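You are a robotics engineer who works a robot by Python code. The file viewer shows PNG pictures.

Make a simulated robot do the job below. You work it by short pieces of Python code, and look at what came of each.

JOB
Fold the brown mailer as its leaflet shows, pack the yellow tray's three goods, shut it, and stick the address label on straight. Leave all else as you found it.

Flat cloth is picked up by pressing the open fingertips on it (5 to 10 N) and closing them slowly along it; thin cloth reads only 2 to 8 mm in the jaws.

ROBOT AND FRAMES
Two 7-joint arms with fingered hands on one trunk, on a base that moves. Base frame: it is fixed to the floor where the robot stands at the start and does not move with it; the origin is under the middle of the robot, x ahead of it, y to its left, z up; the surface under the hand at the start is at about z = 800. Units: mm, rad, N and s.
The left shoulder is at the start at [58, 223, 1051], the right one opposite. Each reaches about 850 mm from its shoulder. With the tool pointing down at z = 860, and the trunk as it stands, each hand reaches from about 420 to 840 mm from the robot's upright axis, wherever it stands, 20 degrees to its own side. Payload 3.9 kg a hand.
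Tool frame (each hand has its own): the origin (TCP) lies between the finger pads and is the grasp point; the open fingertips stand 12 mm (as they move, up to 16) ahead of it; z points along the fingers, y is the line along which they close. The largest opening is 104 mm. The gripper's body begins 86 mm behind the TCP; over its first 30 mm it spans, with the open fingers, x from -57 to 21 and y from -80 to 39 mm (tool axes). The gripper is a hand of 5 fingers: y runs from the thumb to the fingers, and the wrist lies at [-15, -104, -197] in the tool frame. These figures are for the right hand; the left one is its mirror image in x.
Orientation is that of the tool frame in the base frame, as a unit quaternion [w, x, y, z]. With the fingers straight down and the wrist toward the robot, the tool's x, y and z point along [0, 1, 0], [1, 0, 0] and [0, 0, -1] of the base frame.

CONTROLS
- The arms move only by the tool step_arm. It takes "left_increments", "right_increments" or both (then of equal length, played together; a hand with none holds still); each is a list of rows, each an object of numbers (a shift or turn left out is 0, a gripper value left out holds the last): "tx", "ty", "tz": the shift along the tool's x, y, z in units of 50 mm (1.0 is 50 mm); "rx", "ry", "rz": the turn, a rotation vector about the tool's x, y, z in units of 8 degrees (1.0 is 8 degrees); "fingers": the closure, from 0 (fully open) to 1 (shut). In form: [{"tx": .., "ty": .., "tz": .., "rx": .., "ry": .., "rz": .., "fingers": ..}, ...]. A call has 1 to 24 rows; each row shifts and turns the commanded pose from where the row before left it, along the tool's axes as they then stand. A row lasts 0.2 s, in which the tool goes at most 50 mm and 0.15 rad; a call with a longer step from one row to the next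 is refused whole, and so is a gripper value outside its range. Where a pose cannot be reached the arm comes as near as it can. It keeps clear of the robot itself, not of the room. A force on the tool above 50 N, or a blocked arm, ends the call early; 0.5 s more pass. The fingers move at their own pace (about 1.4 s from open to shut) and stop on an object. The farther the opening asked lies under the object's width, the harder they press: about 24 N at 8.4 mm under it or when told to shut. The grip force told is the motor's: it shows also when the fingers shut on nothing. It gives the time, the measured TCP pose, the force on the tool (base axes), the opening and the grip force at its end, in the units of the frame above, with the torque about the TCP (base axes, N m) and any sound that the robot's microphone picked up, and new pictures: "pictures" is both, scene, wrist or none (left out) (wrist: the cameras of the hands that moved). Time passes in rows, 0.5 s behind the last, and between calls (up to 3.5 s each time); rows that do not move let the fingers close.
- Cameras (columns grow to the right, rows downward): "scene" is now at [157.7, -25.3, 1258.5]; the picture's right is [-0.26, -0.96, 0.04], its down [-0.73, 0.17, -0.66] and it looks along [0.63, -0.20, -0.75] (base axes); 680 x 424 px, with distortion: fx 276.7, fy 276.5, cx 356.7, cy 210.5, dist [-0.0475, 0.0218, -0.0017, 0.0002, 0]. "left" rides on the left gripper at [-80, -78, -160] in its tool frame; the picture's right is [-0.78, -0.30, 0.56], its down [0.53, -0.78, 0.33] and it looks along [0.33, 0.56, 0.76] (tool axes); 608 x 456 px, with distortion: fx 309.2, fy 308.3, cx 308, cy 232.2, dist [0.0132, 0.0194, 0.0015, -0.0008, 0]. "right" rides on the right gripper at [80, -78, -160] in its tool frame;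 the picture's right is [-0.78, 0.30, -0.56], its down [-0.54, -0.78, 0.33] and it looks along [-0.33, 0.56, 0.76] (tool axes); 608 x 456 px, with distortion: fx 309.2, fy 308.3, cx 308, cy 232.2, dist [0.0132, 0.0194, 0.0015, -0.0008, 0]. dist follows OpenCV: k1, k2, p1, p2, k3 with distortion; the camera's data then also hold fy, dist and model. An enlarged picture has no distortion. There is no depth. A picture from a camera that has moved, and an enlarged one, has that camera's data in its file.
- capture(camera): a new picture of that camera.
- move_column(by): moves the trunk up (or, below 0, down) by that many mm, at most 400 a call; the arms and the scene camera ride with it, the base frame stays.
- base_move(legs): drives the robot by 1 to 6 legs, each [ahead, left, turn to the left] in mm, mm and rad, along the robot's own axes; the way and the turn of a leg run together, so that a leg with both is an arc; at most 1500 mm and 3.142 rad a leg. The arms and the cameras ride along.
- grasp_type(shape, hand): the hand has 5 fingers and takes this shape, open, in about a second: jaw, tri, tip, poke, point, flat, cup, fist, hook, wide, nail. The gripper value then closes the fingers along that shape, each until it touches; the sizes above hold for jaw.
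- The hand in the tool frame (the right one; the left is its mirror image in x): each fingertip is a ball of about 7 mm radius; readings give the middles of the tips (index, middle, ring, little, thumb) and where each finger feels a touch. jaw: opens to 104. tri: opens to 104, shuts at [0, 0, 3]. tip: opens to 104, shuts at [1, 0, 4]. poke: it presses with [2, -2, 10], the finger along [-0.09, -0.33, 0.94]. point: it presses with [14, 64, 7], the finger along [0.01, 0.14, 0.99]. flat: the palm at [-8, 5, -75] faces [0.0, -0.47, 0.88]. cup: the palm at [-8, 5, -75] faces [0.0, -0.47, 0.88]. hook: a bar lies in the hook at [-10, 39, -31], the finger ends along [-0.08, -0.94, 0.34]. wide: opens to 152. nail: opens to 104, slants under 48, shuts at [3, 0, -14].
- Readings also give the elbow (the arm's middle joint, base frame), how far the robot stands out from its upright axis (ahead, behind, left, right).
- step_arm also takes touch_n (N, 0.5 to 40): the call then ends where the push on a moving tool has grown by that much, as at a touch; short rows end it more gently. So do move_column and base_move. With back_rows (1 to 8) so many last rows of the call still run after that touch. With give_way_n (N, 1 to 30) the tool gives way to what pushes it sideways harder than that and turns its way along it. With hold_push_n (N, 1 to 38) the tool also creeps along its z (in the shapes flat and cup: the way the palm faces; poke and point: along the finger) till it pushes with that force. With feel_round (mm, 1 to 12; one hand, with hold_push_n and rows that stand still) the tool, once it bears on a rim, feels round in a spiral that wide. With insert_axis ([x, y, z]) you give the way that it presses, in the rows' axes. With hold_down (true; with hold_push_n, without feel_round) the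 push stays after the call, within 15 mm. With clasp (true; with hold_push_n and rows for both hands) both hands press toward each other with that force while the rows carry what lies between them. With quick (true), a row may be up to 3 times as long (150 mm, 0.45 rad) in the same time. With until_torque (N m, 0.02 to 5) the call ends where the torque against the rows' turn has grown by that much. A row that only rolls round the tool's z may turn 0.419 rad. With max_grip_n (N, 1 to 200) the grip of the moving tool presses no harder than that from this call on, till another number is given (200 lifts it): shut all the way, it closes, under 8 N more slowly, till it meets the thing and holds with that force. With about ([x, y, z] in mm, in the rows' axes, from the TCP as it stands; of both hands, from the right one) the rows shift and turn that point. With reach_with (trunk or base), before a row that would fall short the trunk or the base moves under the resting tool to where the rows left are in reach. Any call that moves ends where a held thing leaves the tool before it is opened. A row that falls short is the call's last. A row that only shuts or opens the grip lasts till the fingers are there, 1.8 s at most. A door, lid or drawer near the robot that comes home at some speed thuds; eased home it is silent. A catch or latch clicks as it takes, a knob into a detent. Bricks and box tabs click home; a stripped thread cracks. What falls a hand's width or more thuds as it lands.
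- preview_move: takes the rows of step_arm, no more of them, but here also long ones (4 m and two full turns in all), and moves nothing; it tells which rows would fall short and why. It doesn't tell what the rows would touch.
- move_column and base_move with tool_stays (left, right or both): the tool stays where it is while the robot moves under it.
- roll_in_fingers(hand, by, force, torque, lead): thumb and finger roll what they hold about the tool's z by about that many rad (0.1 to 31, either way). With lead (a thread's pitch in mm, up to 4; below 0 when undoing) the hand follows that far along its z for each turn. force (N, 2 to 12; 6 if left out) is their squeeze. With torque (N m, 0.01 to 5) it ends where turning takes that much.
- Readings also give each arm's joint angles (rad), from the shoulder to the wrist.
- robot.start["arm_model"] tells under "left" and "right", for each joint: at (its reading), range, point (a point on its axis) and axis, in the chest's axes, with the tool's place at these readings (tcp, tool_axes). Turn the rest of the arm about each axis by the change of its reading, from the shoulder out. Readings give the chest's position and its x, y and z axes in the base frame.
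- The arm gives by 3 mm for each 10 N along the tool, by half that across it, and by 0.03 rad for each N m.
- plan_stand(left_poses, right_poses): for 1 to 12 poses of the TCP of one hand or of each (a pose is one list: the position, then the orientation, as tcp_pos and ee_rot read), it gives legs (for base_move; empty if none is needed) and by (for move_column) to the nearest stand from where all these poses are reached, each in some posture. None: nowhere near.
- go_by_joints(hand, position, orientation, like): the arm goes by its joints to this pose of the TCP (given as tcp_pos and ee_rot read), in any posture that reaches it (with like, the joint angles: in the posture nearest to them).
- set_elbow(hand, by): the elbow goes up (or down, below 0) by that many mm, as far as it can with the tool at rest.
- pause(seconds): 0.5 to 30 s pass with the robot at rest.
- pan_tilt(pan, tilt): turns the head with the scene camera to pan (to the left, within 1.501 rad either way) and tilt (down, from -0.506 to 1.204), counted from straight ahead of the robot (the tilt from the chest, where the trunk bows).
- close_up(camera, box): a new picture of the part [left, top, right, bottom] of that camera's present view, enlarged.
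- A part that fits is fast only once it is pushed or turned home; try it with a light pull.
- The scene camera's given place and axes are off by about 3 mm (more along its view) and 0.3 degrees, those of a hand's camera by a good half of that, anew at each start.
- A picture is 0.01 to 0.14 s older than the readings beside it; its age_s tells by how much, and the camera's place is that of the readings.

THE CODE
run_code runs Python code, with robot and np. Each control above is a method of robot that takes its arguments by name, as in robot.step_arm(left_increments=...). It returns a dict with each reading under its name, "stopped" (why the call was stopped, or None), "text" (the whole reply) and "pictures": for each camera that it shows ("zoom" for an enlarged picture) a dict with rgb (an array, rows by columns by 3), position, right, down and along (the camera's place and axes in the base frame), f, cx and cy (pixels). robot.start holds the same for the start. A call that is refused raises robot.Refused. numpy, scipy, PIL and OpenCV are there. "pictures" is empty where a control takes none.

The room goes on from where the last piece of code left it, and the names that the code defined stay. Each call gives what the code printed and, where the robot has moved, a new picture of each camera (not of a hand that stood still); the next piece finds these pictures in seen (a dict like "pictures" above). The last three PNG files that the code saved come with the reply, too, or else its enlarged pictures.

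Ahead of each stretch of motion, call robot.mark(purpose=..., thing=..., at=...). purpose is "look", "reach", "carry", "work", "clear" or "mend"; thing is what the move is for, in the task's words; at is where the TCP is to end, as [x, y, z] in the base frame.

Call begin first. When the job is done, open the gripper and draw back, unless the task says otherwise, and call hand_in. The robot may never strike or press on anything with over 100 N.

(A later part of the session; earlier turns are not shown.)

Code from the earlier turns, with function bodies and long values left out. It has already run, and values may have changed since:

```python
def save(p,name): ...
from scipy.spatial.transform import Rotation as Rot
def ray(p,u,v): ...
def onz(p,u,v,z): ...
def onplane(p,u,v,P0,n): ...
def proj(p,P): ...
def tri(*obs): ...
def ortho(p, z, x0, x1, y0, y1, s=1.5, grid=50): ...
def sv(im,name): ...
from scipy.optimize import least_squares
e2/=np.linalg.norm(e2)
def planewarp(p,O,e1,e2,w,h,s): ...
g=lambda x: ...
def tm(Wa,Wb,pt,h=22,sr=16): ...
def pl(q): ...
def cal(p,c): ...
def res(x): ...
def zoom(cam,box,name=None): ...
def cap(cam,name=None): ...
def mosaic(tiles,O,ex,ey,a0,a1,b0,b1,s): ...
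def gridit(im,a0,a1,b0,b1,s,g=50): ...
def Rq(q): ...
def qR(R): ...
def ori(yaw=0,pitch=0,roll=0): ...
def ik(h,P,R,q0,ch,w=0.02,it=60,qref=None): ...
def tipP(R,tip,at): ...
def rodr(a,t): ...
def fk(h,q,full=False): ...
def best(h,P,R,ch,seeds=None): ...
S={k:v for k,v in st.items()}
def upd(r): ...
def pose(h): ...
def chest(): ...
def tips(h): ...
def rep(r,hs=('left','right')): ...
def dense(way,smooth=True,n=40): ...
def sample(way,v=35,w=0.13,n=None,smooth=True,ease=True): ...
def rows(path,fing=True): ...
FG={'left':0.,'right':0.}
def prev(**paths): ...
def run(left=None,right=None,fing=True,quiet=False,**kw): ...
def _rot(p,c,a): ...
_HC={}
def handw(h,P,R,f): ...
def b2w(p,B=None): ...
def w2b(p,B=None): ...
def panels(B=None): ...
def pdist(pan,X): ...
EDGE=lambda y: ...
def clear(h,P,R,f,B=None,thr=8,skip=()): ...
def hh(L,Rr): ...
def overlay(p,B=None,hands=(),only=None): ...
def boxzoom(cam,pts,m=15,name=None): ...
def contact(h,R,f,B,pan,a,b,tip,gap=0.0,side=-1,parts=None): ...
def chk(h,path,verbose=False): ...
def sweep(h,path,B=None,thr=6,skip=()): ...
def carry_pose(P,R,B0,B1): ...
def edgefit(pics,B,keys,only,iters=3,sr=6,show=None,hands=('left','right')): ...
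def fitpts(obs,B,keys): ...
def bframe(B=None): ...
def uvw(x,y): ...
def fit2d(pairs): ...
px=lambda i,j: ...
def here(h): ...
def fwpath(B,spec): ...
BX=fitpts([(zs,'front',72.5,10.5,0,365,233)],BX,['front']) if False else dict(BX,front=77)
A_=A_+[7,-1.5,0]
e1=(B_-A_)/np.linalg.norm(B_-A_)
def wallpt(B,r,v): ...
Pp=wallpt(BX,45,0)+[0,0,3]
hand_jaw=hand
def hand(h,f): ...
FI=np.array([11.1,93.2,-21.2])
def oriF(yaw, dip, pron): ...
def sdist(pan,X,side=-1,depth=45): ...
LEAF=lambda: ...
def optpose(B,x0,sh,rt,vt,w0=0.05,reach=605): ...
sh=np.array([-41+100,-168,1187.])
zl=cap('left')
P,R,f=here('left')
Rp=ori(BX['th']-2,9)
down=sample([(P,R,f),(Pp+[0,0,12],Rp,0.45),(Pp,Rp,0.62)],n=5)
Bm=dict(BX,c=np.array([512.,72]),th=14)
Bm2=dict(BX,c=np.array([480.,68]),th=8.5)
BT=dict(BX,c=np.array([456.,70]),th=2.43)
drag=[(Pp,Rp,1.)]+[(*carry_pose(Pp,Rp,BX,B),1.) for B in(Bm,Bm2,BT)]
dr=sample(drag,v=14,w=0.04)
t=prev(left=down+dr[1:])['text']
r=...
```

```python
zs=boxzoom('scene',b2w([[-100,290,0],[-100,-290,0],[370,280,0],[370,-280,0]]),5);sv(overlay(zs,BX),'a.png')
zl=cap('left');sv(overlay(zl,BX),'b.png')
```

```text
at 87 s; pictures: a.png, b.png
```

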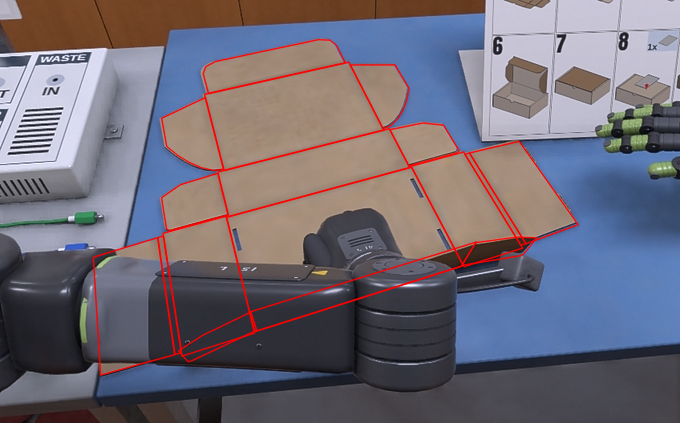

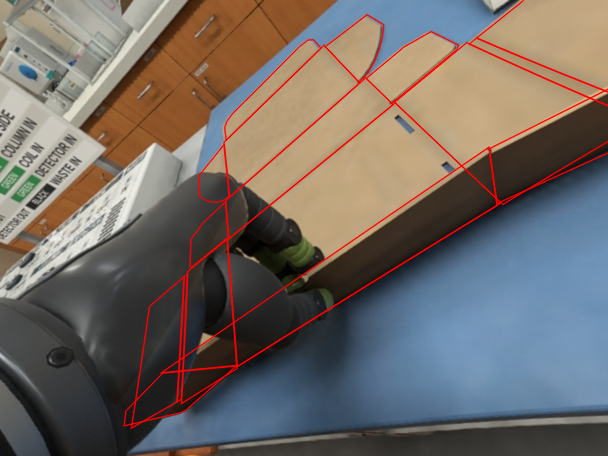

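```python
P,R,f=here('left');Bg=dict(BX)
drag=[(P,R,1.)]+[(*carry_pose(P,R,BX,B),1.) for B in(Bm,Bm2,BT)]
dr=sample(drag,v=14,w=0.04)
robot.mark(purpose='carry',thing='brown mailer',at=list(dr[-1][0]))
r=run(left=dr,fing=False)
zs=boxzoom('scene',b2w([[-100,290,0],[-100,-290,0],[370,280,0],[370,-280,0]],BT),5);sv(overlay(zs,BT),'a.png')
zl=cap('left');sv(overlay(zl,BT),'b.png')
```

```text
t 89.7 stopped: None
left [367.   66.1 846.6] F [-0.3, 0.2, 0.6] M [0.03, -0.01, -0.03] w 0.0 q [1.02, 0.25, -1.74, 2.21, 0.15, -1.94, 1.79]
right [ 544.  -288.5  869.4] F [-0.2, 0.1, 0.1] M [0.03, -0.01, 0.0] w 95.9 q [1.16, 1.17, -1.42, 1.26, 2.44, -0.99, -1.5]
  | left_touch: [[-12.2, -2.6, 4.1], [10.3, -4.4, 2.6], [27.5, -5.1, -0.2], -, [-3.0, -6.1, 2.8]]
  | left joints allow a turn about the tool's z of: [1.92, -0.873]
at 90 s; pictures: scene, left, a.png, b.png
```

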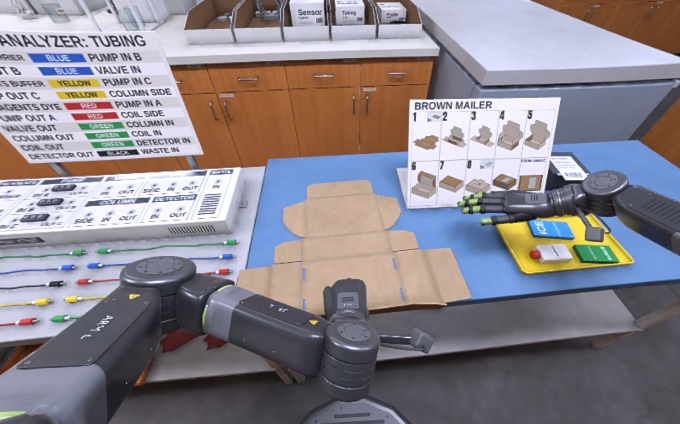

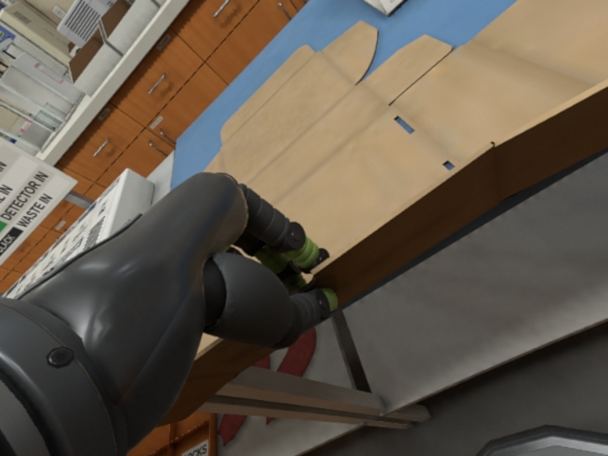

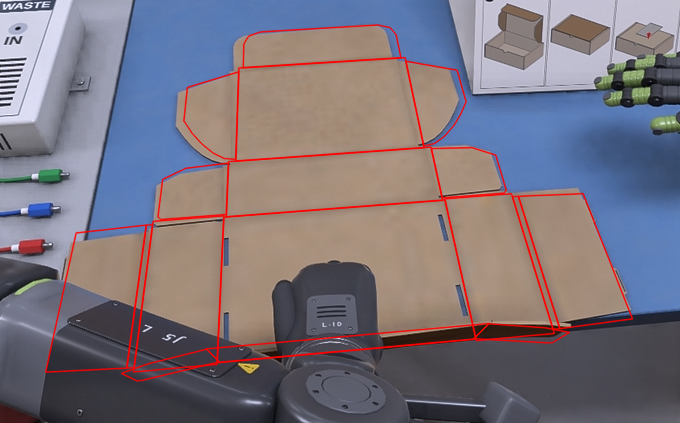

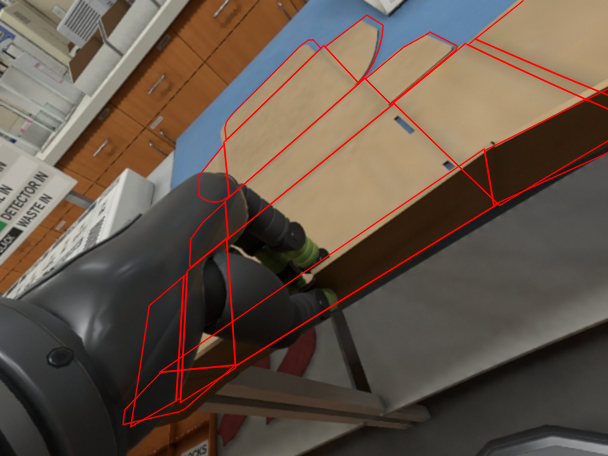

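```python
BX=dict(BT,c=np.array([455.,71]),th=3.8,front=80)
def trayclear(h,P,R,f):
    X,r,nm=handw(h,P,R,f);lo=np.array([455,-665,790.]);hi=np.array([650,-343,832.]);d=np.linalg.norm(np.maximum(np.maximum(lo-X,X-hi),0),axis=1)-r;return round(float(d.min())),str(nm[d.argmin()])
Rs0=oriF(BX['th']+78,16,0);Ps0=b2w([150,-215,32])-Rs0@FI
P,R,f=here('left');Lp0=(P,R,f)
n=10
a=sample([(P,R,f),(P+[10,0,50],R,f),(P+[30,0,100],R,f)],n=n)
P,R,f=here('right');b=sample([(P,R,0.),(Ps0+[-5,-8,35],Rs0,0.),(Ps0,Rs0,0.)],n=n)
chk('left',a);chk('right',b);print(trayclear('right',Ps0,Rs0,-1),clear('right',Ps0,Rs0,-1,thr=40))
t=prev(left=a,right=b)['text']
if t.startswith('every row'):
    robot.mark(purpose='work',thing='brown mailer',at=list(a[-1][0]))
    r=run(left=a,right=b,fing=False)
    zs=boxzoom('scene',b2w([[-100,290,100],[-100,-290,100],[370,280,0],[370,-280,0]]),5,'a.png')
```

```text
left margin (np.float64(0.05), 2, [1.11, 0.22, -1.76, 2.23, 0.25, -1.95, 1.85]) bad [] end [1.74, 0.14, -1.91, 2.27, 0.81, -1.71, 2.19]
right margin (np.float64(0.18), 7, [1.1, 0.49, -0.81, 0.21, 2.03, -1.57, -1.94]) bad [(8, 14, np.float64(0.3)), (9, 21, np.float64(0.3)), (10, 25, np.float64(0.4))] end [0.99, 0.49, -0.7, 0.33, 1.96, -1.53, -1.93]
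(11, 'wrist') {'ebr': (37.4, 'index'), 'table': (23.7, 'ring'), 'leaflet': (14.6, 'little')}
right hand would fall short: row 8, 9, 10 (row 8: the arm is stretched; short by 11.0 mm and 0.017 rad; the last pose is in reach with the trunk moved by -150.0 mm; with reach_with the robot looks for a place from which the rows are in reach)
left fingertips at the last pose, as now bent (base frame): [[401.0, 55.0, 944.0], [401.0, 78.0, 945.0], [398.0, 95.0, 948.0], [398.0, 110.0, 960.0], [388.0, 64.0, 943.0]]
right fingertips at the last pose, as now bent (base frame): [[618.0, -132.0, 838.0], [640.0, -124.0, 838.0], [662.0, -136.0, 838.0], [679.0, -165.0, 836.0], [583.0, -172.0, 842.0]]
at 90 s; pictures: scene
```

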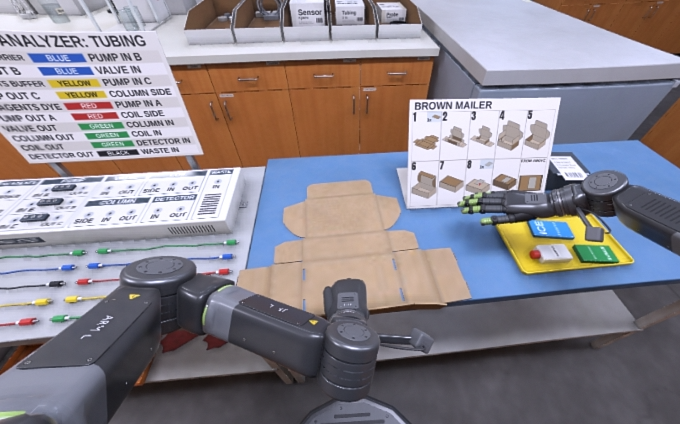

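```python
P,R,f=here('left')
a=sample([(P,R,f),(P+[2,0,50],R,f),(P+[6,0,105],R,f)],n=9)
chk('left',a)
t=prev(left=a)['text']
if t.startswith('every row'):
    robot.mark(purpose='work',thing='brown mailer',at=list(a[-1][0]))
    r=run(left=a,fing=False)
    zs=boxzoom('scene',b2w([[-100,290,100],[-100,-290,100],[370,280,0],[370,-280,0]]),5,'a.png')
    zr=cap('right','b.png')
```

```text
left margin (np.float64(0.04), 3, [1.19, 0.2, -1.78, 2.26, 0.34, -1.97, 1.91]) bad [] end [1.78, 0.09, -1.92, 2.33, 0.86, -1.74, 2.29]
every row is in reach
left fingertips at the last pose, as now bent (base frame): [[377.0, 54.0, 949.0], [377.0, 77.0, 950.0], [374.0, 94.0, 953.0], [374.0, 109.0, 965.0], [364.0, 63.0, 948.0]]
t 92.1 stopped: None
left [373.5  65.3 952.3] F [0.0, 0.6, 0.3] M [-0.05, 0.0, -0.1] w 0.0 q [1.42, 0.18, -1.67, 2.34, 0.63, -2.01, 1.99]
right [ 544.2 -288.5  869.6] F [0.1, 0.1, -0.3] M [0.0, 0.03, 0.03] w 95.9 q [1.16, 1.17, -1.42, 1.26, 2.44, -0.99, -1.5]
  | left_touch: [[-2.6, 0.5, 4.0], [9.7, -0.7, 4.0], [25.8, -2.8, 0.3], -, [2.1, -3.9, 3.4]]
  | left joints allow a turn about the tool's z of: [4.887, -0.873]
at 92 s; pictures: scene, left, a.png, b.png
```

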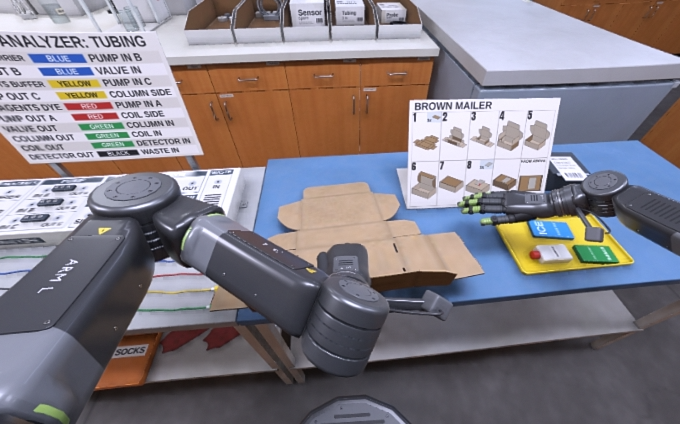

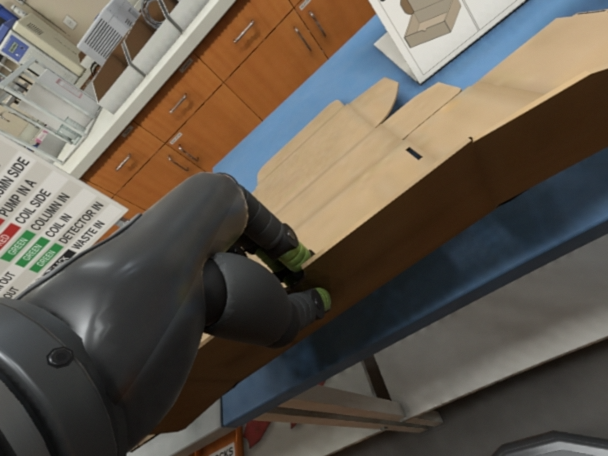

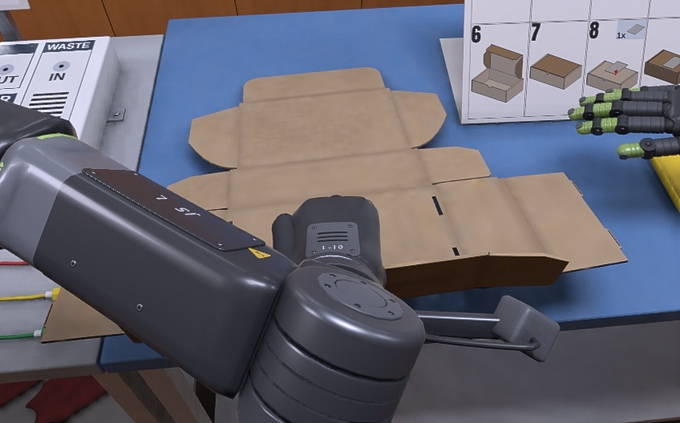

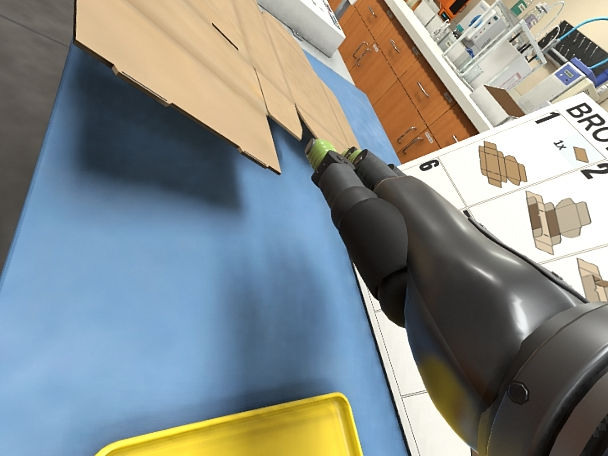

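```python
Za=zoom('scene',[365,185,495,280],'a.png');Zb=zoom('right',[230,60,380,185],'b.png');Zc=zoom('left',[340,60,490,180],'c.png')
```

```text
at 92 s; pictures: a.png, b.png, c.png
```

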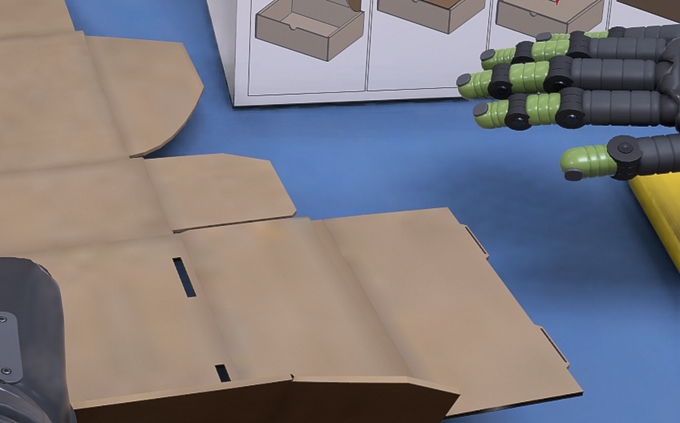

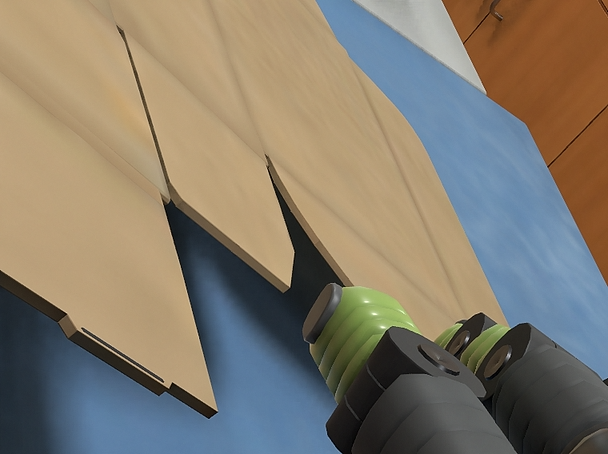

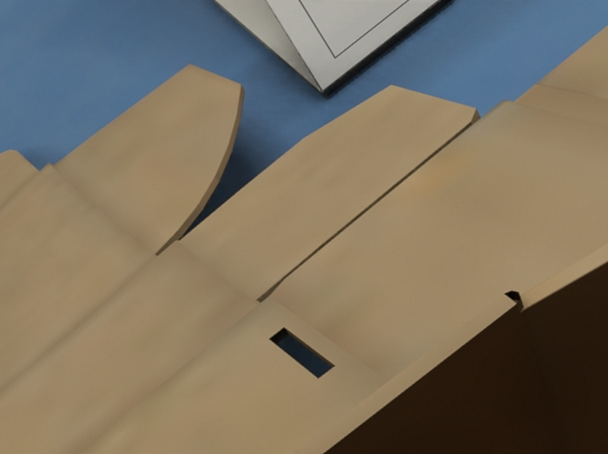

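```python
for nm,obs in dict(earTip=[(Za,269,160),(Zb,291,286),(Zc,394,85)],earLow=[(Za,297,210),(Zb,178,199),(Zc,475,108)],earRoot=[(Za,173,231),(Zb,118,26),(Zc,258,300)],lidCorner=[(Za,130,156),(Zc,156,254)],backTop=[(Za,144,157),(Zb,266,154),(Zc,178,239)],dustA=[(Za,204,88),(Zc,241,84)],dustB=[(Za,182,43),(Zc,191,64)],sideRear=[(Za,447,208),(Zb,217,411)]).items():
    X,e=tri(*obs);print(nm,X,round(e,1),w2b(X))
```

```text
earTip [ 595.7 -100.2  854.8] 1.5 [ 129.  -180.1   54.3]
earLow [ 549.4 -104.5  866. ] 1.2 [  82.6 -181.4   65.5]
earRoot [537.9 -33.8 866.5] 1.2 [  75.7 -110.1   66. ]
lidCorner [612.5 -19.9 844.8] 0.2 [ 151.2 -101.2   44.3]
backTop [603.1 -27.2 852.4] 1.5 [ 141.2 -107.8   51.9]
dustA [676.2 -76.4 834.9] 0.7 [ 210.9 -161.7   34.4]
dustB [733.6 -72.1 819.8] 0.7 [ 268.5 -161.3   19.3]
sideRear [ 545.2 -186.2  869.4] 0.2 [  72.9 -262.6   68.9]
at 92 s; pictures: none, as the robot has not moved
```

```python
def FP(yaw,dip,pron,u,v,h,B=None):
    B=B or BX;R=oriF(B['th']+yaw,dip,pron);return (b2w([u,v,h],B)-R@FI,R,-1)
BL=dict(BX,c=np.array([455.,77]),th=3.8)
way=[FP(72,27,0,122,-240,55,BL),FP(74,22,0,130,-185,26,BL),FP(76,17,0,137,-135,17,BL),FP(77,15,0,140,-98,14,BL)]
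shR=chest()[0]+chest()[1]@np.array([38.5,-221,0.9])
# lifted panels for clearance
up=dict(ear=(np.array([537.9,-33.8,865.5]),np.array([595.7,-100.2,853.8]),np.array([549.4,-104.5,865])))
for P,R,f in way:
    X,r,nm=handw('right',P,R,-1);Xb=w2b(X,BL)
    m=(Xb[:,1]+r>-187)&(Xb[:,0]<147);m2=(Xb[:,1]+r>-165)&(Xb[:,0]>147)
    print('reach',round(np.linalg.norm(P+R@[-15,-104,-197]-shR)),trayclear('right',P,R,-1),clear('right',P,R,-1,BL,thr=30,skip=['back','lid','ebr','dr','floor']),'top under ear',(Xb[m,2]+r[m]).max().round() if m.any() else '-','under flap',(Xb[m2,2]+r[m2]).max().round() if m2.any() else '-')
P,R,f=here('right')
b=sample([(P,R,0.)]+[(p,r_,0.) for p,r_,_ in way],v=22);chk('right',b);print(len(b))
t=prev(right=b)['text']
```

```text
reach 587 (66, 'palm') {} top under ear - under flap -
reach 599 (37, 'wrist') {'ir': (27.2, 'thumb'), 'table': (17.6, 'ring')} top under ear 36.0 under flap -
reach 609 (26, 'wrist') {'orr': (16.5, 'thumb'), 'sr': (18.7, 'thumb'), 'ir': (18.8, 'thumb'), 'table': (8.7, 'ring')} top under ear 50.0 under flap 44.0
reach 611 (41, 'wrist') {'orr': (14.8, 'thumb'), 'sr': (20.4, 'thumb'), 'ir': (20.4, 'thumb'), 'table': (5.7, 'ring')} top under ear 53.0 under flap 46.0
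right margin (np.float64(0.48), 0, [1.08, 1.15, -1.31, 1.23, 2.38, -1.02, -1.48]) bad [] end [0.82, 0.4, -0.65, 0.63, 1.89, -1.29, -1.75]
14
every row is in reach
right fingertips at the last pose, as now bent (base frame): [[600.0, -10.0, 820.0], [623.0, -2.0, 820.0], [644.0, -14.0, 820.0], [660.0, -44.0, 817.0], [564.0, -49.0, 823.0]]
at 92 s; pictures: scene
```

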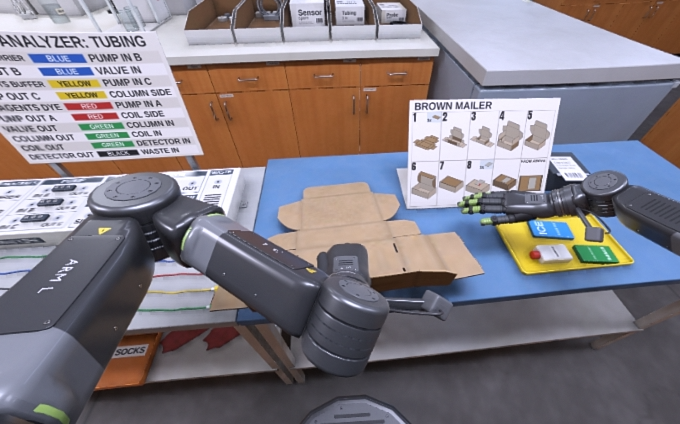

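```python
import re,ast
def _pt(h,row):
    t=robot.preview_move(**{h+'_increments':[row]})['text'];m=re.search(h+r' fingertips at the last pose[^\[]*(\[\[.*\]\])',t)
    return np.array(ast.literal_eval(m.group(1))) if m else t
for h in('left','right'):
    z=_pt(h,{'tx':0.});print(h,z-tips(h))
    print(_pt(h,{'ty':20.}),_pt(h,{'tz':20.}))
    print((pose(h)[1]*1000).T)
```

```text
left [[0.2 0.6 0.4]
 [0.5 1.3 1. ]
 [1.4 0.5 0.2]
 [0.6 0.6 1. ]
 [0.7 0.9 1. ]]
[[1366.   69. 1109.]
 [1366.   82. 1109.]
 [1363.   99. 1113.]
 [1361.  115. 1125.]
 [1353.   73. 1109.]] [[539.  66. -37.]
 [539.  79. -37.]
 [536.  96. -34.]
 [534. 112. -22.]
 [525.  70. -37.]]
[[  -3.  1000.     2.6]
 [ 987.     2.6  160.7]
 [ 160.6    3.  -987. ]]
right [[-2.4  0.3  0. ]
 [-0.7  0.8  1.2]
 [-1.   0.4  0.6]
 [-0.5  0.9  0.4]
 [-1.4  0.2  0.5]]
[[ 961.  681. 1167.]
 [ 985.  683. 1164.]
 [1003.  665. 1166.]
 [1011.  633. 1169.]
 [ 917.  654. 1178.]] [[670.  23. -50.]
 [693.  24. -53.]
 [711.   7. -51.]
 [719. -26. -48.]
 [626.  -5. -39.]]
[[-912.9  408.2    0.1]
 [ 395.5  884.5  247.6]
 [ 101.   226.1 -968.9]]
at 92 s; pictures: scene
```

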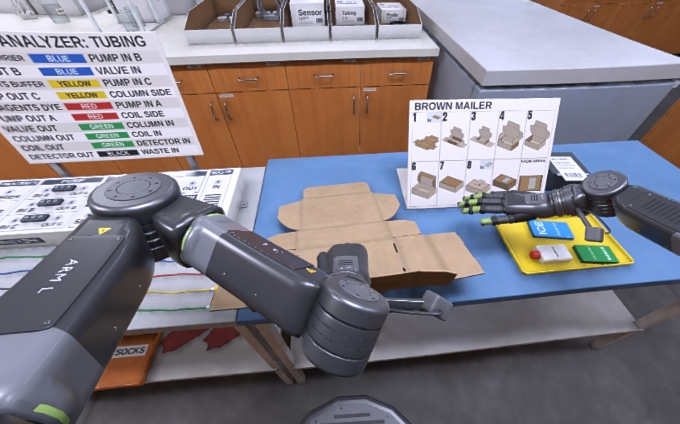

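```python
def cmd(h):
    z=_pt(h,{'tx':0.}).mean(0);y=_pt(h,{'ty':40.}).mean(0)-z;zz=_pt(h,{'tz':40.}).mean(0)-z
    y/=np.linalg.norm(y);zz/=np.linalg.norm(zz);U_,_,V_=np.linalg.svd(np.stack([np.cross(y,zz),y,zz],1));R=U_@V_
    return z-R@np.array(S[h+'_fingertips']).mean(0),R
def here(h): return (*cmd(h),FG[h])
def ok(**p):
    t=robot.preview_move(**{h+'_increments':rows(x,False)[:24] for h,x in p.items()})['text']
    if not t.startswith('every row'): print(t.split('\n')[0])
    return t.startswith('every row')
P,R,f=here('right');print(P-pose('right')[0],np.degrees(Rot.from_matrix(R@pose('right')[1].T).as_rotvec()))
b=sample([(P,R,0.)]+[(p,r_,0.) for p,r_,_ in way],v=22)
if ok(right=b):
    robot.mark(purpose='reach',thing='back wall of the brown mailer',at=list(b[-1][0]))
    r=run(right=b,fing=False);print(w2b(tips('right'),BL))
    zs=boxzoom('scene',b2w([[-100,290,100],[-100,-290,100],[370,280,0],[370,-280,0]]),5,'a.png')
```

```text
Traceback (most recent call last):
  File "code60", line 10, in <module>
    P,R,f=here('right');print(P-pose('right')[0],np.degrees(Rot.from_matrix(R@pose('right')[1].T).as_rotvec()))
          ~~~~^^^^^^^^^
  File "code60", line 5, in here
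    def here(h): return (*cmd(h),FG[h])
                          ~~~^^^
  File "code60", line 2, in cmd
    z=_pt(h,{'tx':0.}).mean(0);y=_pt(h,{'ty':40.}).mean(0)-z;zz=_pt(h,{'tz':40.}).mean(0)-z
                                 ~~~^^^^^^^^^^^^^^
  File "code59", line 3, in _pt
    t=robot.preview_move(**{h+'_increments':[row]})['text'];m=re.search(h+r' fingertips at the last pose[^\[]*(\[\[.*\]\])',t)
      ~~~~~~~~~~~~~~~~~~^^^^^^^^^^^^^^^^^^^^^^^^^^^
Refused: 40.0 is not a number from -30 to 30
at 92 s; pictures: scene
```

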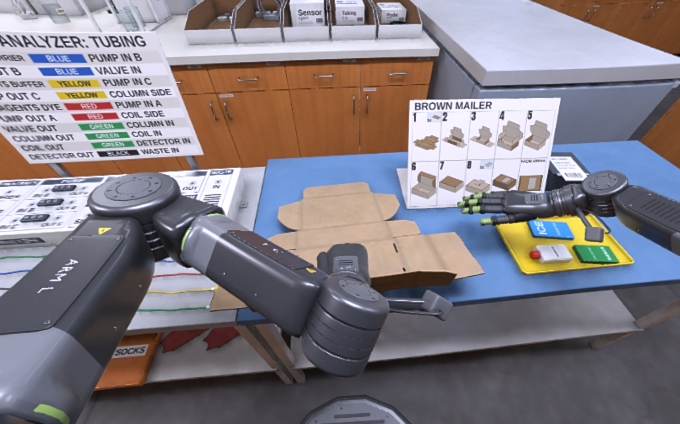

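```python
def cmd(h):
    z=_pt(h,{'tx':0.}).mean(0);y=_pt(h,{'ty':16.}).mean(0)-z;zz=_pt(h,{'tz':16.}).mean(0)-z
    y/=np.linalg.norm(y);zz/=np.linalg.norm(zz);U_,_,V_=np.linalg.svd(np.stack([np.cross(y,zz),y,zz],1));R=U_@V_
    return z-R@np.array(S[h+'_fingertips']).mean(0),R
import time;t0=time.time()
P,R,f=here('right');print(time.time()-t0,P-pose('right')[0],np.degrees(Rot.from_matrix(R@pose('right')[1].T).as_rotvec()))
b=sample([(P,R,0.)]+[(p,r_,0.) for p,r_,_ in way],v=22)
if ok(right=b):
    robot.mark(purpose='reach',thing='back wall of the brown mailer',at=list(b[-1][0]))
    r=run(right=b,fing=False);print(w2b(tips('right'),BL))
    zs=boxzoom('scene',b2w([[-100,290,100],[-100,-290,100],[370,280,0],[370,-280,0]]),5,'a.png')
```

```text
1.1028876304626465 [-1.   0.4  0.5] [ 0.  -0.1  0.1]
t 95.2 stopped: None
left [373.9  65.4 952.5] F [-0.1, 1.2, 0.2] M [0.05, 0.03, 0.01] w 0.0 q [1.42, 0.18, -1.67, 2.34, 0.63, -2.01, 1.99]
right [601.  -85.1 756.8] F [0.2, -0.4, -0.3] M [0.1, 0.07, 0.01] w 0.2 q [0.96, 0.51, -1.24, 0.67, 2.45, -1.13, -1.84]
  | left_touch: [[-2.2, 2.5, 3.5], [7.7, -0.8, 3.5], [25.1, -7.2, -1.1], -, [1.5, -3.5, 3.1]]
  | right_touch: [-, -, -, -, [44.9, 57.6, -39.3]]
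  | right joints allow a turn about the tool's z of: [1.396, -0.175]
[[ 140.7  -95.9   21.5]
 [ 164.2  -90.3   20.6]
 [ 185.3 -103.5   21.5]
 [ 200.5 -133.8   18.5]
 [ 104.  -133.9   24. ]]
at 95 s; pictures: scene, right, a.png
```

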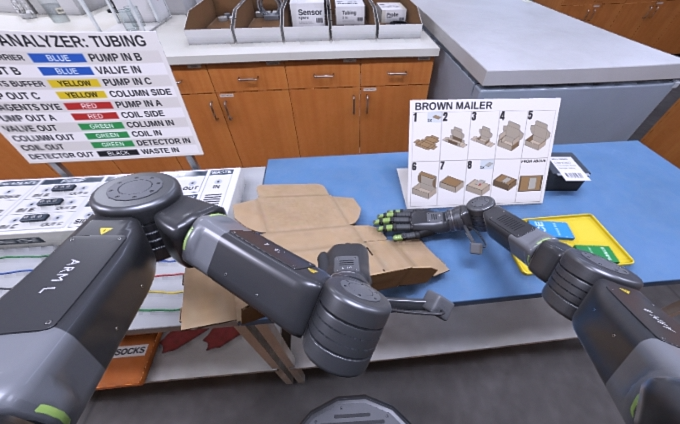

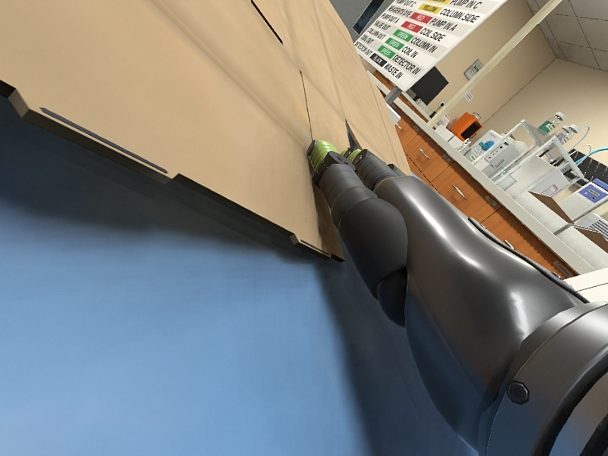

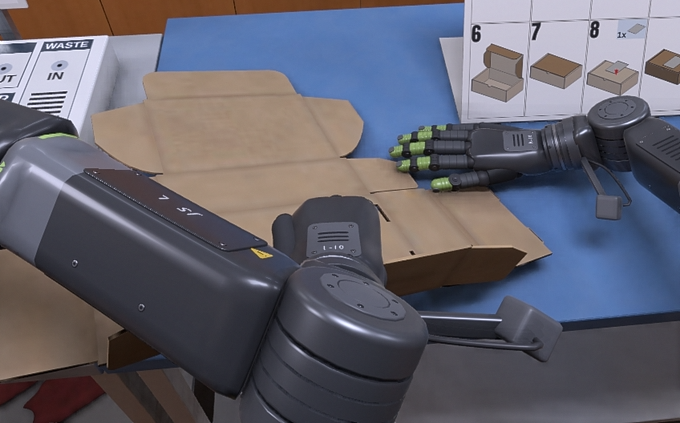

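```python
print(S['right_fingertips'])
Za=zoom('scene',[330,185,470,290],'a.png');Zc=cap('left','b.png');Zd=zoom('scene',[150,165,350,335],'c.png')
```

```text
[[11.9, 96.0, -25.2], [-9.7, 105.3, -19.7], [-33.2, 98.5, -24.2], [-55.0, 73.9, -33.2], [39.0, 56.4, -47.4]]
at 95 s; pictures: a.png, b.png, c.png
```

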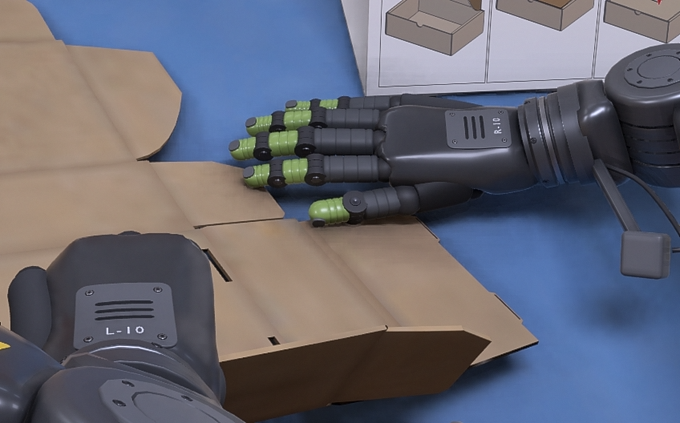

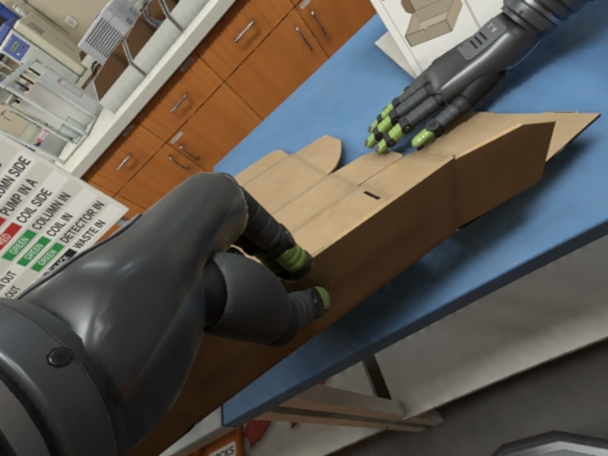

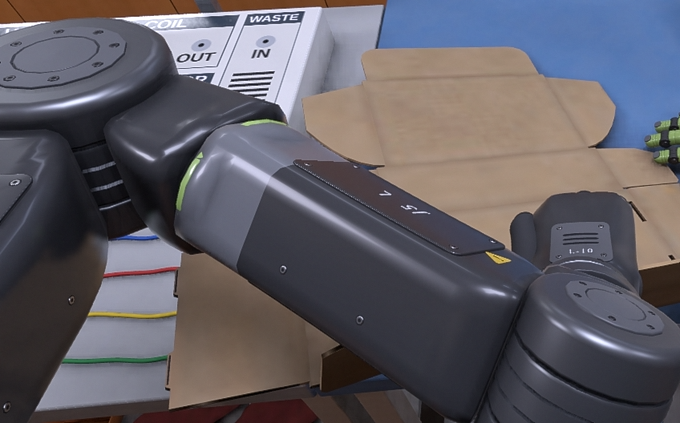

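```python
hand_flat0=hand
def hand(h,f):
    if f>=0: return hand_jaw(h,f)
    sp=[];nm=[]
    def chain(pts,rs,name):
        for i in range(len(pts)-1):
            n=max(2,int(np.linalg.norm(np.subtract(pts[i+1],pts[i]))/6))
            for t in np.linspace(0,1,n+1): sp.append([*(np.array(pts[i])*(1-t)+np.array(pts[i+1])*t),rs[i]*(1-t)+rs[i+1]*t]);nm.append(name)
    for k,a,b in[('index',(8,30,-76),(11.9,96,-25.2)),('middle',(-12,34,-78),(-9.7,105.3,-19.7)),('ring',(-30,30,-80),(-33.2,98.5,-24.2)),('little',(-47,20,-84),(-55,73.9,-33.2))]:
        a=np.array(a,float);b=np.array(b);chain([a,(a+b)/2+[0,2,-3],b],[10,9.5,7.3],k)
    chain([(5,-25,-92),(19,-2,-80),(28,14,-70),(35,35,-58),(41,55,-47)],[15,18,12,10,7.3],'thumb')
    for x in(8,-8,-24,-42): chain([(x,26,-82),(x*.7-5,-15,-103),(x*.4-9,-48,-120)],[12,16,22],'palm')
    chain([(-15,-58,-133),(-15,-75,-158),(-15,-104,-197)],[29,42,52],'wrist');chain([(80,-78,-160),(80,-88,-170)],[22,22],'cam');chain([(70,-85,-170),(10,-85,-170)],[12,12],'cam')
    sp=np.array(sp)
    if h=='left': sp[:,0]*=-1
    return sp,np.array(nm)
_HC.clear();FI=np.array([11.9,96,-25.2])
for nm,obs in dict(earRoot=[(Za,194,227),(Zc,358,186)],frontTopR=[(Za,386,327),(Zc,454,157)],sideFront=[(Za,538,341),(Zc,601,114)]).items():
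    X,e=tri(*obs);print(nm,X,round(e,1),w2b(X))
for w in[FP(72,22,0,140,-235,50,BL),FP(70,20,0,138,-225,13,BL),FP(66,20,0,135,-225,13,BL),FP(72,16,0,138,-170,11,BL)]:
    P,R,f=w;print('reach',round(np.linalg.norm(P+R@[-15,-104,-197]-shR)),trayclear('right',P,R,-1),clear('right',P,R,-1,BL,thr=30,skip=['back','lid','ebr','dr','floor']))
P,R,f=here('right');w=FP(72,22,0,142,-250,45,BL)
b=sample([(P,R,0.),(P+[3,-25,14],R,0.),(w[0],w[1],0.)],v=25)
if ok(right=b):
    robot.mark(purpose='mend',thing='back wall of the brown mailer',at=list(b[-1][0]))
    r=run(right=b,fing=False);print(S['right_fingertips'])
    zs=boxzoom('scene',b2w([[-100,290,100],[-100,-290,100],[370,280,0],[370,-280,0]]),5,'a.png')
```

```text
earRoot [548.3  36.1 841.2] 0.2 [ 90.8 -41.   40.7]
frontTopR [411.2 -43.1 943.7] 0.2 [ -51.2 -110.9  143.2]
sideFront [ 461.2 -157.6  836.1] 0.1 [  -9.  -228.5   35.6]
reach 613 (42, 'wrist') {}
reach 620 (1, 'wrist') {'ir': (20.2, 'thumb'), 'table': (4.4, 'middle'), 'leaflet': (18.0, 'little')}
reach 603 (2, 'wrist') {'ir': (15.5, 'thumb'), 'table': (4.4, 'middle'), 'leaflet': (23.8, 'little')}
reach 615 (-1, 'wrist') {'orr': (17.5, 'thumb'), 'sr': (17.9, 'thumb'), 'ir': (12.9, 'thumb'), 'table': (1.7, 'thumb'), 'leaflet': (18.3, 'little')}
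t 97.4 stopped: None
left [374.   65.1 952.3] F [-1.1, -0.1, -0.9] M [-0.01, -0.03, -0.03] w 0.0 q [1.42, 0.18, -1.67, 2.34, 0.63, -2.01, 1.99]
right [ 604.9 -246.   790. ] F [0.7, 0.0, -0.2] M [-0.03, -0.04, 0.01] w 0.2 q [1.04, 0.67, -1.17, 0.51, 2.34, -1.33, -1.84]
  | left_touch: [[-10.4, -1.1, 3.8], [11.1, -2.4, 3.5], [27.1, -3.3, 1.5], [41.8, -3.3, -12.7], [-0.9, -5.0, 2.9]]
  | right joints allow a turn about the tool's z of: [1.047, 0.0]
[[11.9, 96.0, -25.2], [-9.7, 105.3, -19.7], [-33.2, 98.5, -24.2], [-54.9, 73.2, -33.6], [41.0, 56.4, -47.3]]
at 97 s; pictures: scene, right, a.png
```

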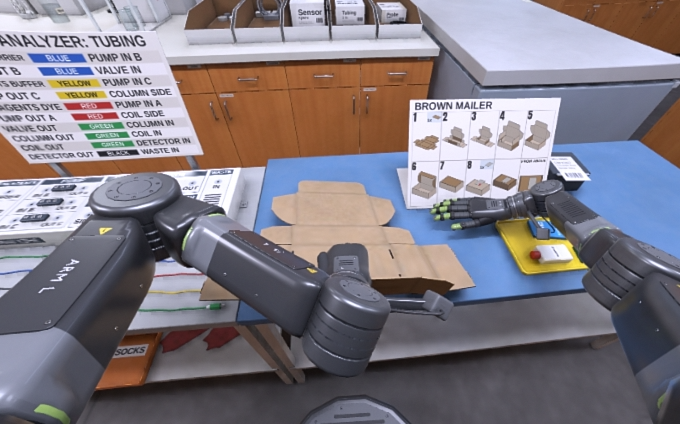

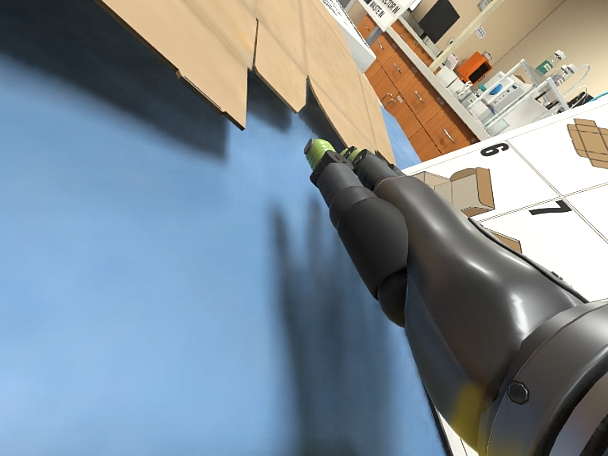

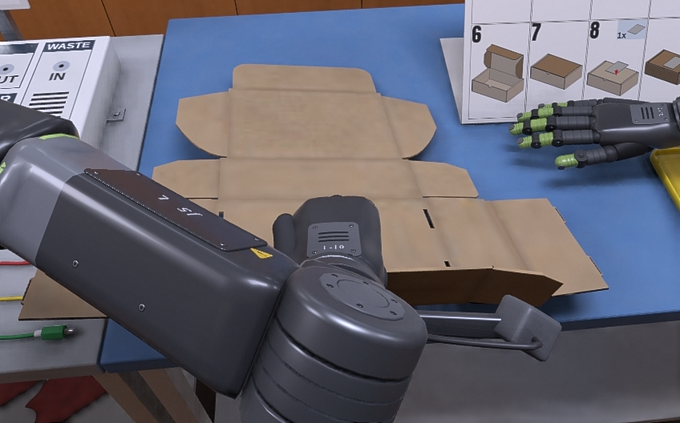

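```python
Za=zoom('scene',[355,185,485,280],'a.png');Zb=zoom('right',[215,10,385,160],'b.png');Zc=zoom('left',[320,60,490,190],'c.png')
```

```text
at 97 s; pictures: a.png, b.png, c.png
```

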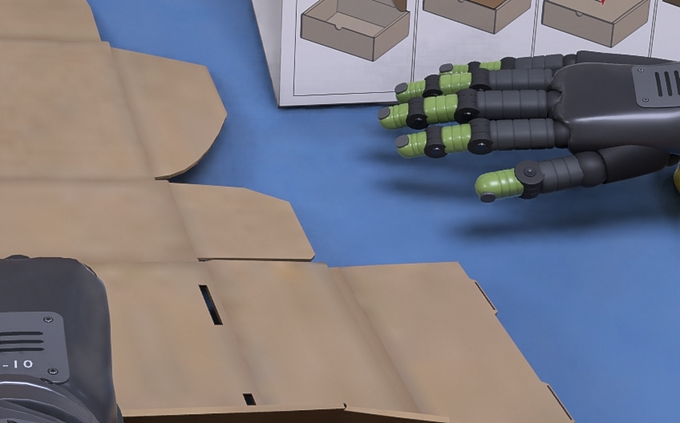

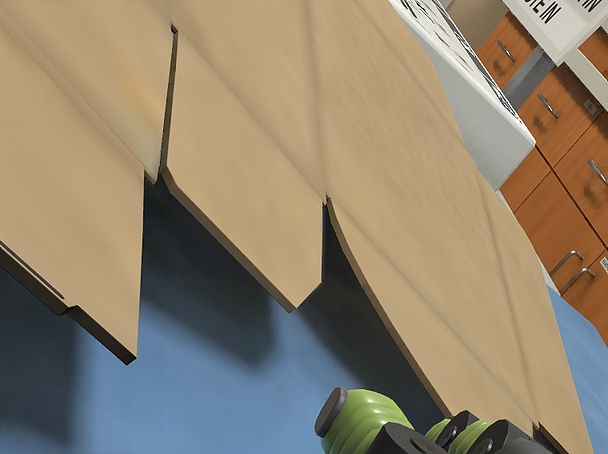

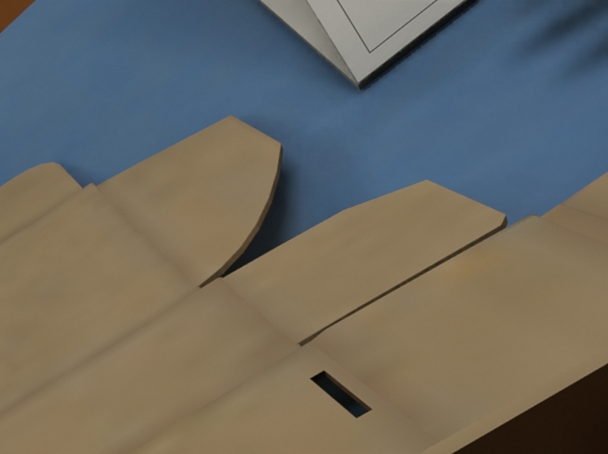

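```python
for nm,obs in dict(earTip=[(Za,289,202),(Zb,295,307),(Zc,427,180)],earLow=[(Za,314,255),(Zb,179,189),(Zc,505,214)],earRoot=[(Za,198,258),(Zb,172,26),(Zc,300,344)],lidCorner=[(Za,155,177),(Zc,199,287)],backTop=[(Za,167,182),(Zb,325,203),(Zc,220,277)],dustA=[(Za,227,114),(Zc,281,143)],dustB=[(Za,206,66),(Zc,231,116)],sideRear=[(Za,458,262),(Zb,136,357)]).items():
    X,e=tri(*obs);print(nm,X,round(e,1),w2b(X))
```

```text
earTip [589.9 -87.5 824.4] 0.7 [ 124.1 -167.    23.9]
earLow [544.6 -92.6 833.6] 0.7 [  78.6 -169.2   33.1]
earRoot [533.5 -23.3 848.6] 1.5 [ 72.1 -99.3  48.1]
lidCorner [605.3  -7.4 834.4] 0.1 [144.8 -88.2  33.9]
backTop [601.9 -14.8 834. ] 0.8 [140.9 -95.4  33.5]
dustA [671.2 -62.9 816.1] 0.3 [ 206.8 -147.9   15.6]
dustB [725.9 -57.3 805.6] 0.1 [ 261.8 -145.9    5.1]
sideRear [ 538.6 -175.2  828.7] 0.3 [  67.1 -251.2   28.2]
at 97 s; pictures: none, as the robot has not moved
```

```python
P,R,f=here('left');U=bframe()[1][:,0]
R2=Rot.from_rotvec(U*np.radians(-11)).as_matrix()@R
a=sample([(P,R,f),(P+[2,2,15],R2,f)],n=6);chk('left',a)
if ok(left=a):
    robot.mark(purpose='mend',thing='brown mailer',at=list(a[-1][0]))
    r=run(left=a,fing=False)
    Za=zoom('scene',[365,185,495,280],'a.png');Zb=zoom('right',[215,0,385,150],'b.png')
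```

```text
left margin (np.float64(0.08), 6, [1.73, 0.24, -1.89, 2.43, 0.7, -1.69, 2.34]) bad [] end [1.73, 0.24, -1.89, 2.43, 0.7, -1.69, 2.34]
t 99.1 stopped: None
left [375.1  67.8 966.9] F [-0.1, 0.0, -0.3] M [-0.01, 0.0, 0.01] w 0.0 q [1.52, 0.29, -1.71, 2.44, 0.61, -1.83, 2.15]
right [ 605. -246.  790.] F [0.1, -0.6, -0.8] M [0.0, -0.01, -0.02] w 0.2 q [1.05, 0.68, -1.21, 0.53, 2.38, -1.32, -1.84]
  | left_touch: [[-4.5, -0.4, 4.2], [10.8, -2.6, 4.7], [28.0, -3.5, -0.3], -, [1.6, -3.0, 2.8]]
  | left joints allow a turn about the tool's z of: [3.84, -0.698]
at 99 s; pictures: scene, left, a.png, b.png
```

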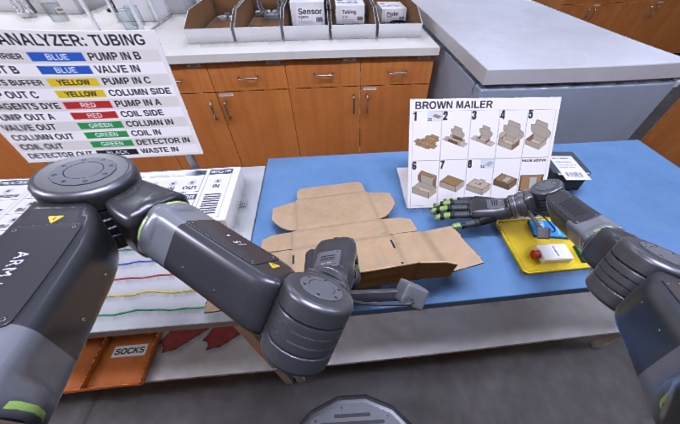

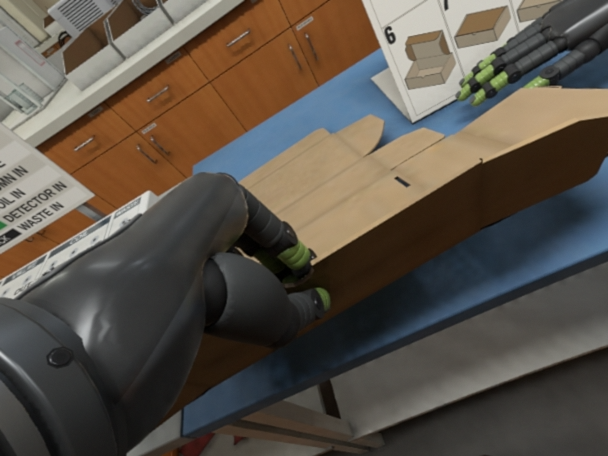

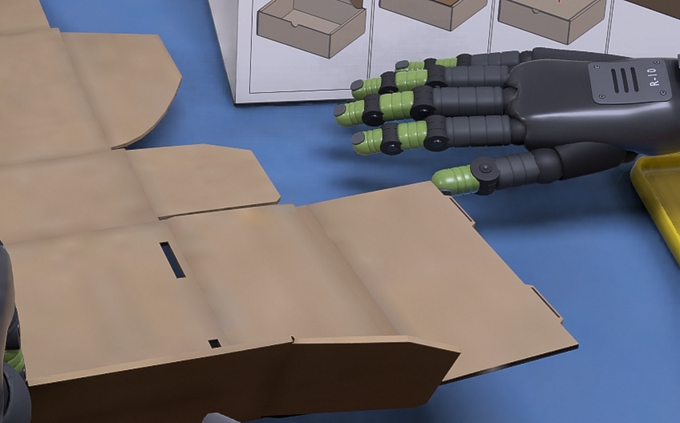

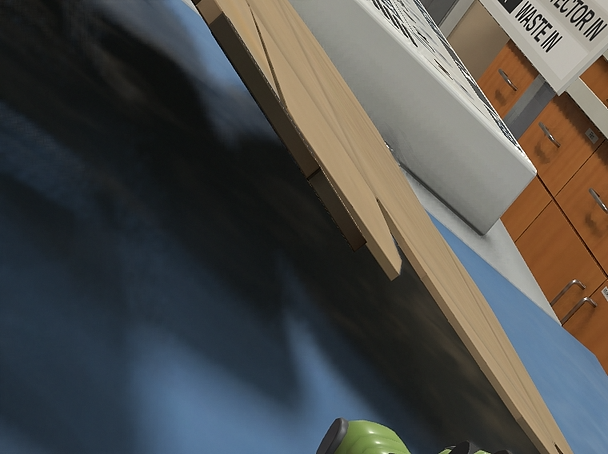

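```python
Zc=zoom('left',[330,70,500,200],'c.png')
for nm,obs in dict(earTip=[(Za,251,149),(Zb,397,276)],lidCorner=[(Za,111,148),(Zb,377,198)],dustA=[(Za,182,77),(Zb,516,405)],sideRear=[(Za,430,180),(Zb,366,243)]).items():
    X,e=tri(*obs);print(nm,X,round(e,1),w2b(X))
Zd=zoom('scene',[170,230,300,335],'a.png')
```

```text
earTip [602.1 -88.4 855.5] 1.0 [ 136.2 -168.8   55. ]
lidCorner [611.5  -7.1 851.2] 0.2 [151.  -88.3  50.7]
dustA [677.2 -60.  840.3] 1.1 [ 213.  -145.4   39.8]
sideRear [ 557.1 -176.7  877.3] 0.4 [  85.5 -253.9   76.8]
at 99 s; pictures: c.png, a.png
```

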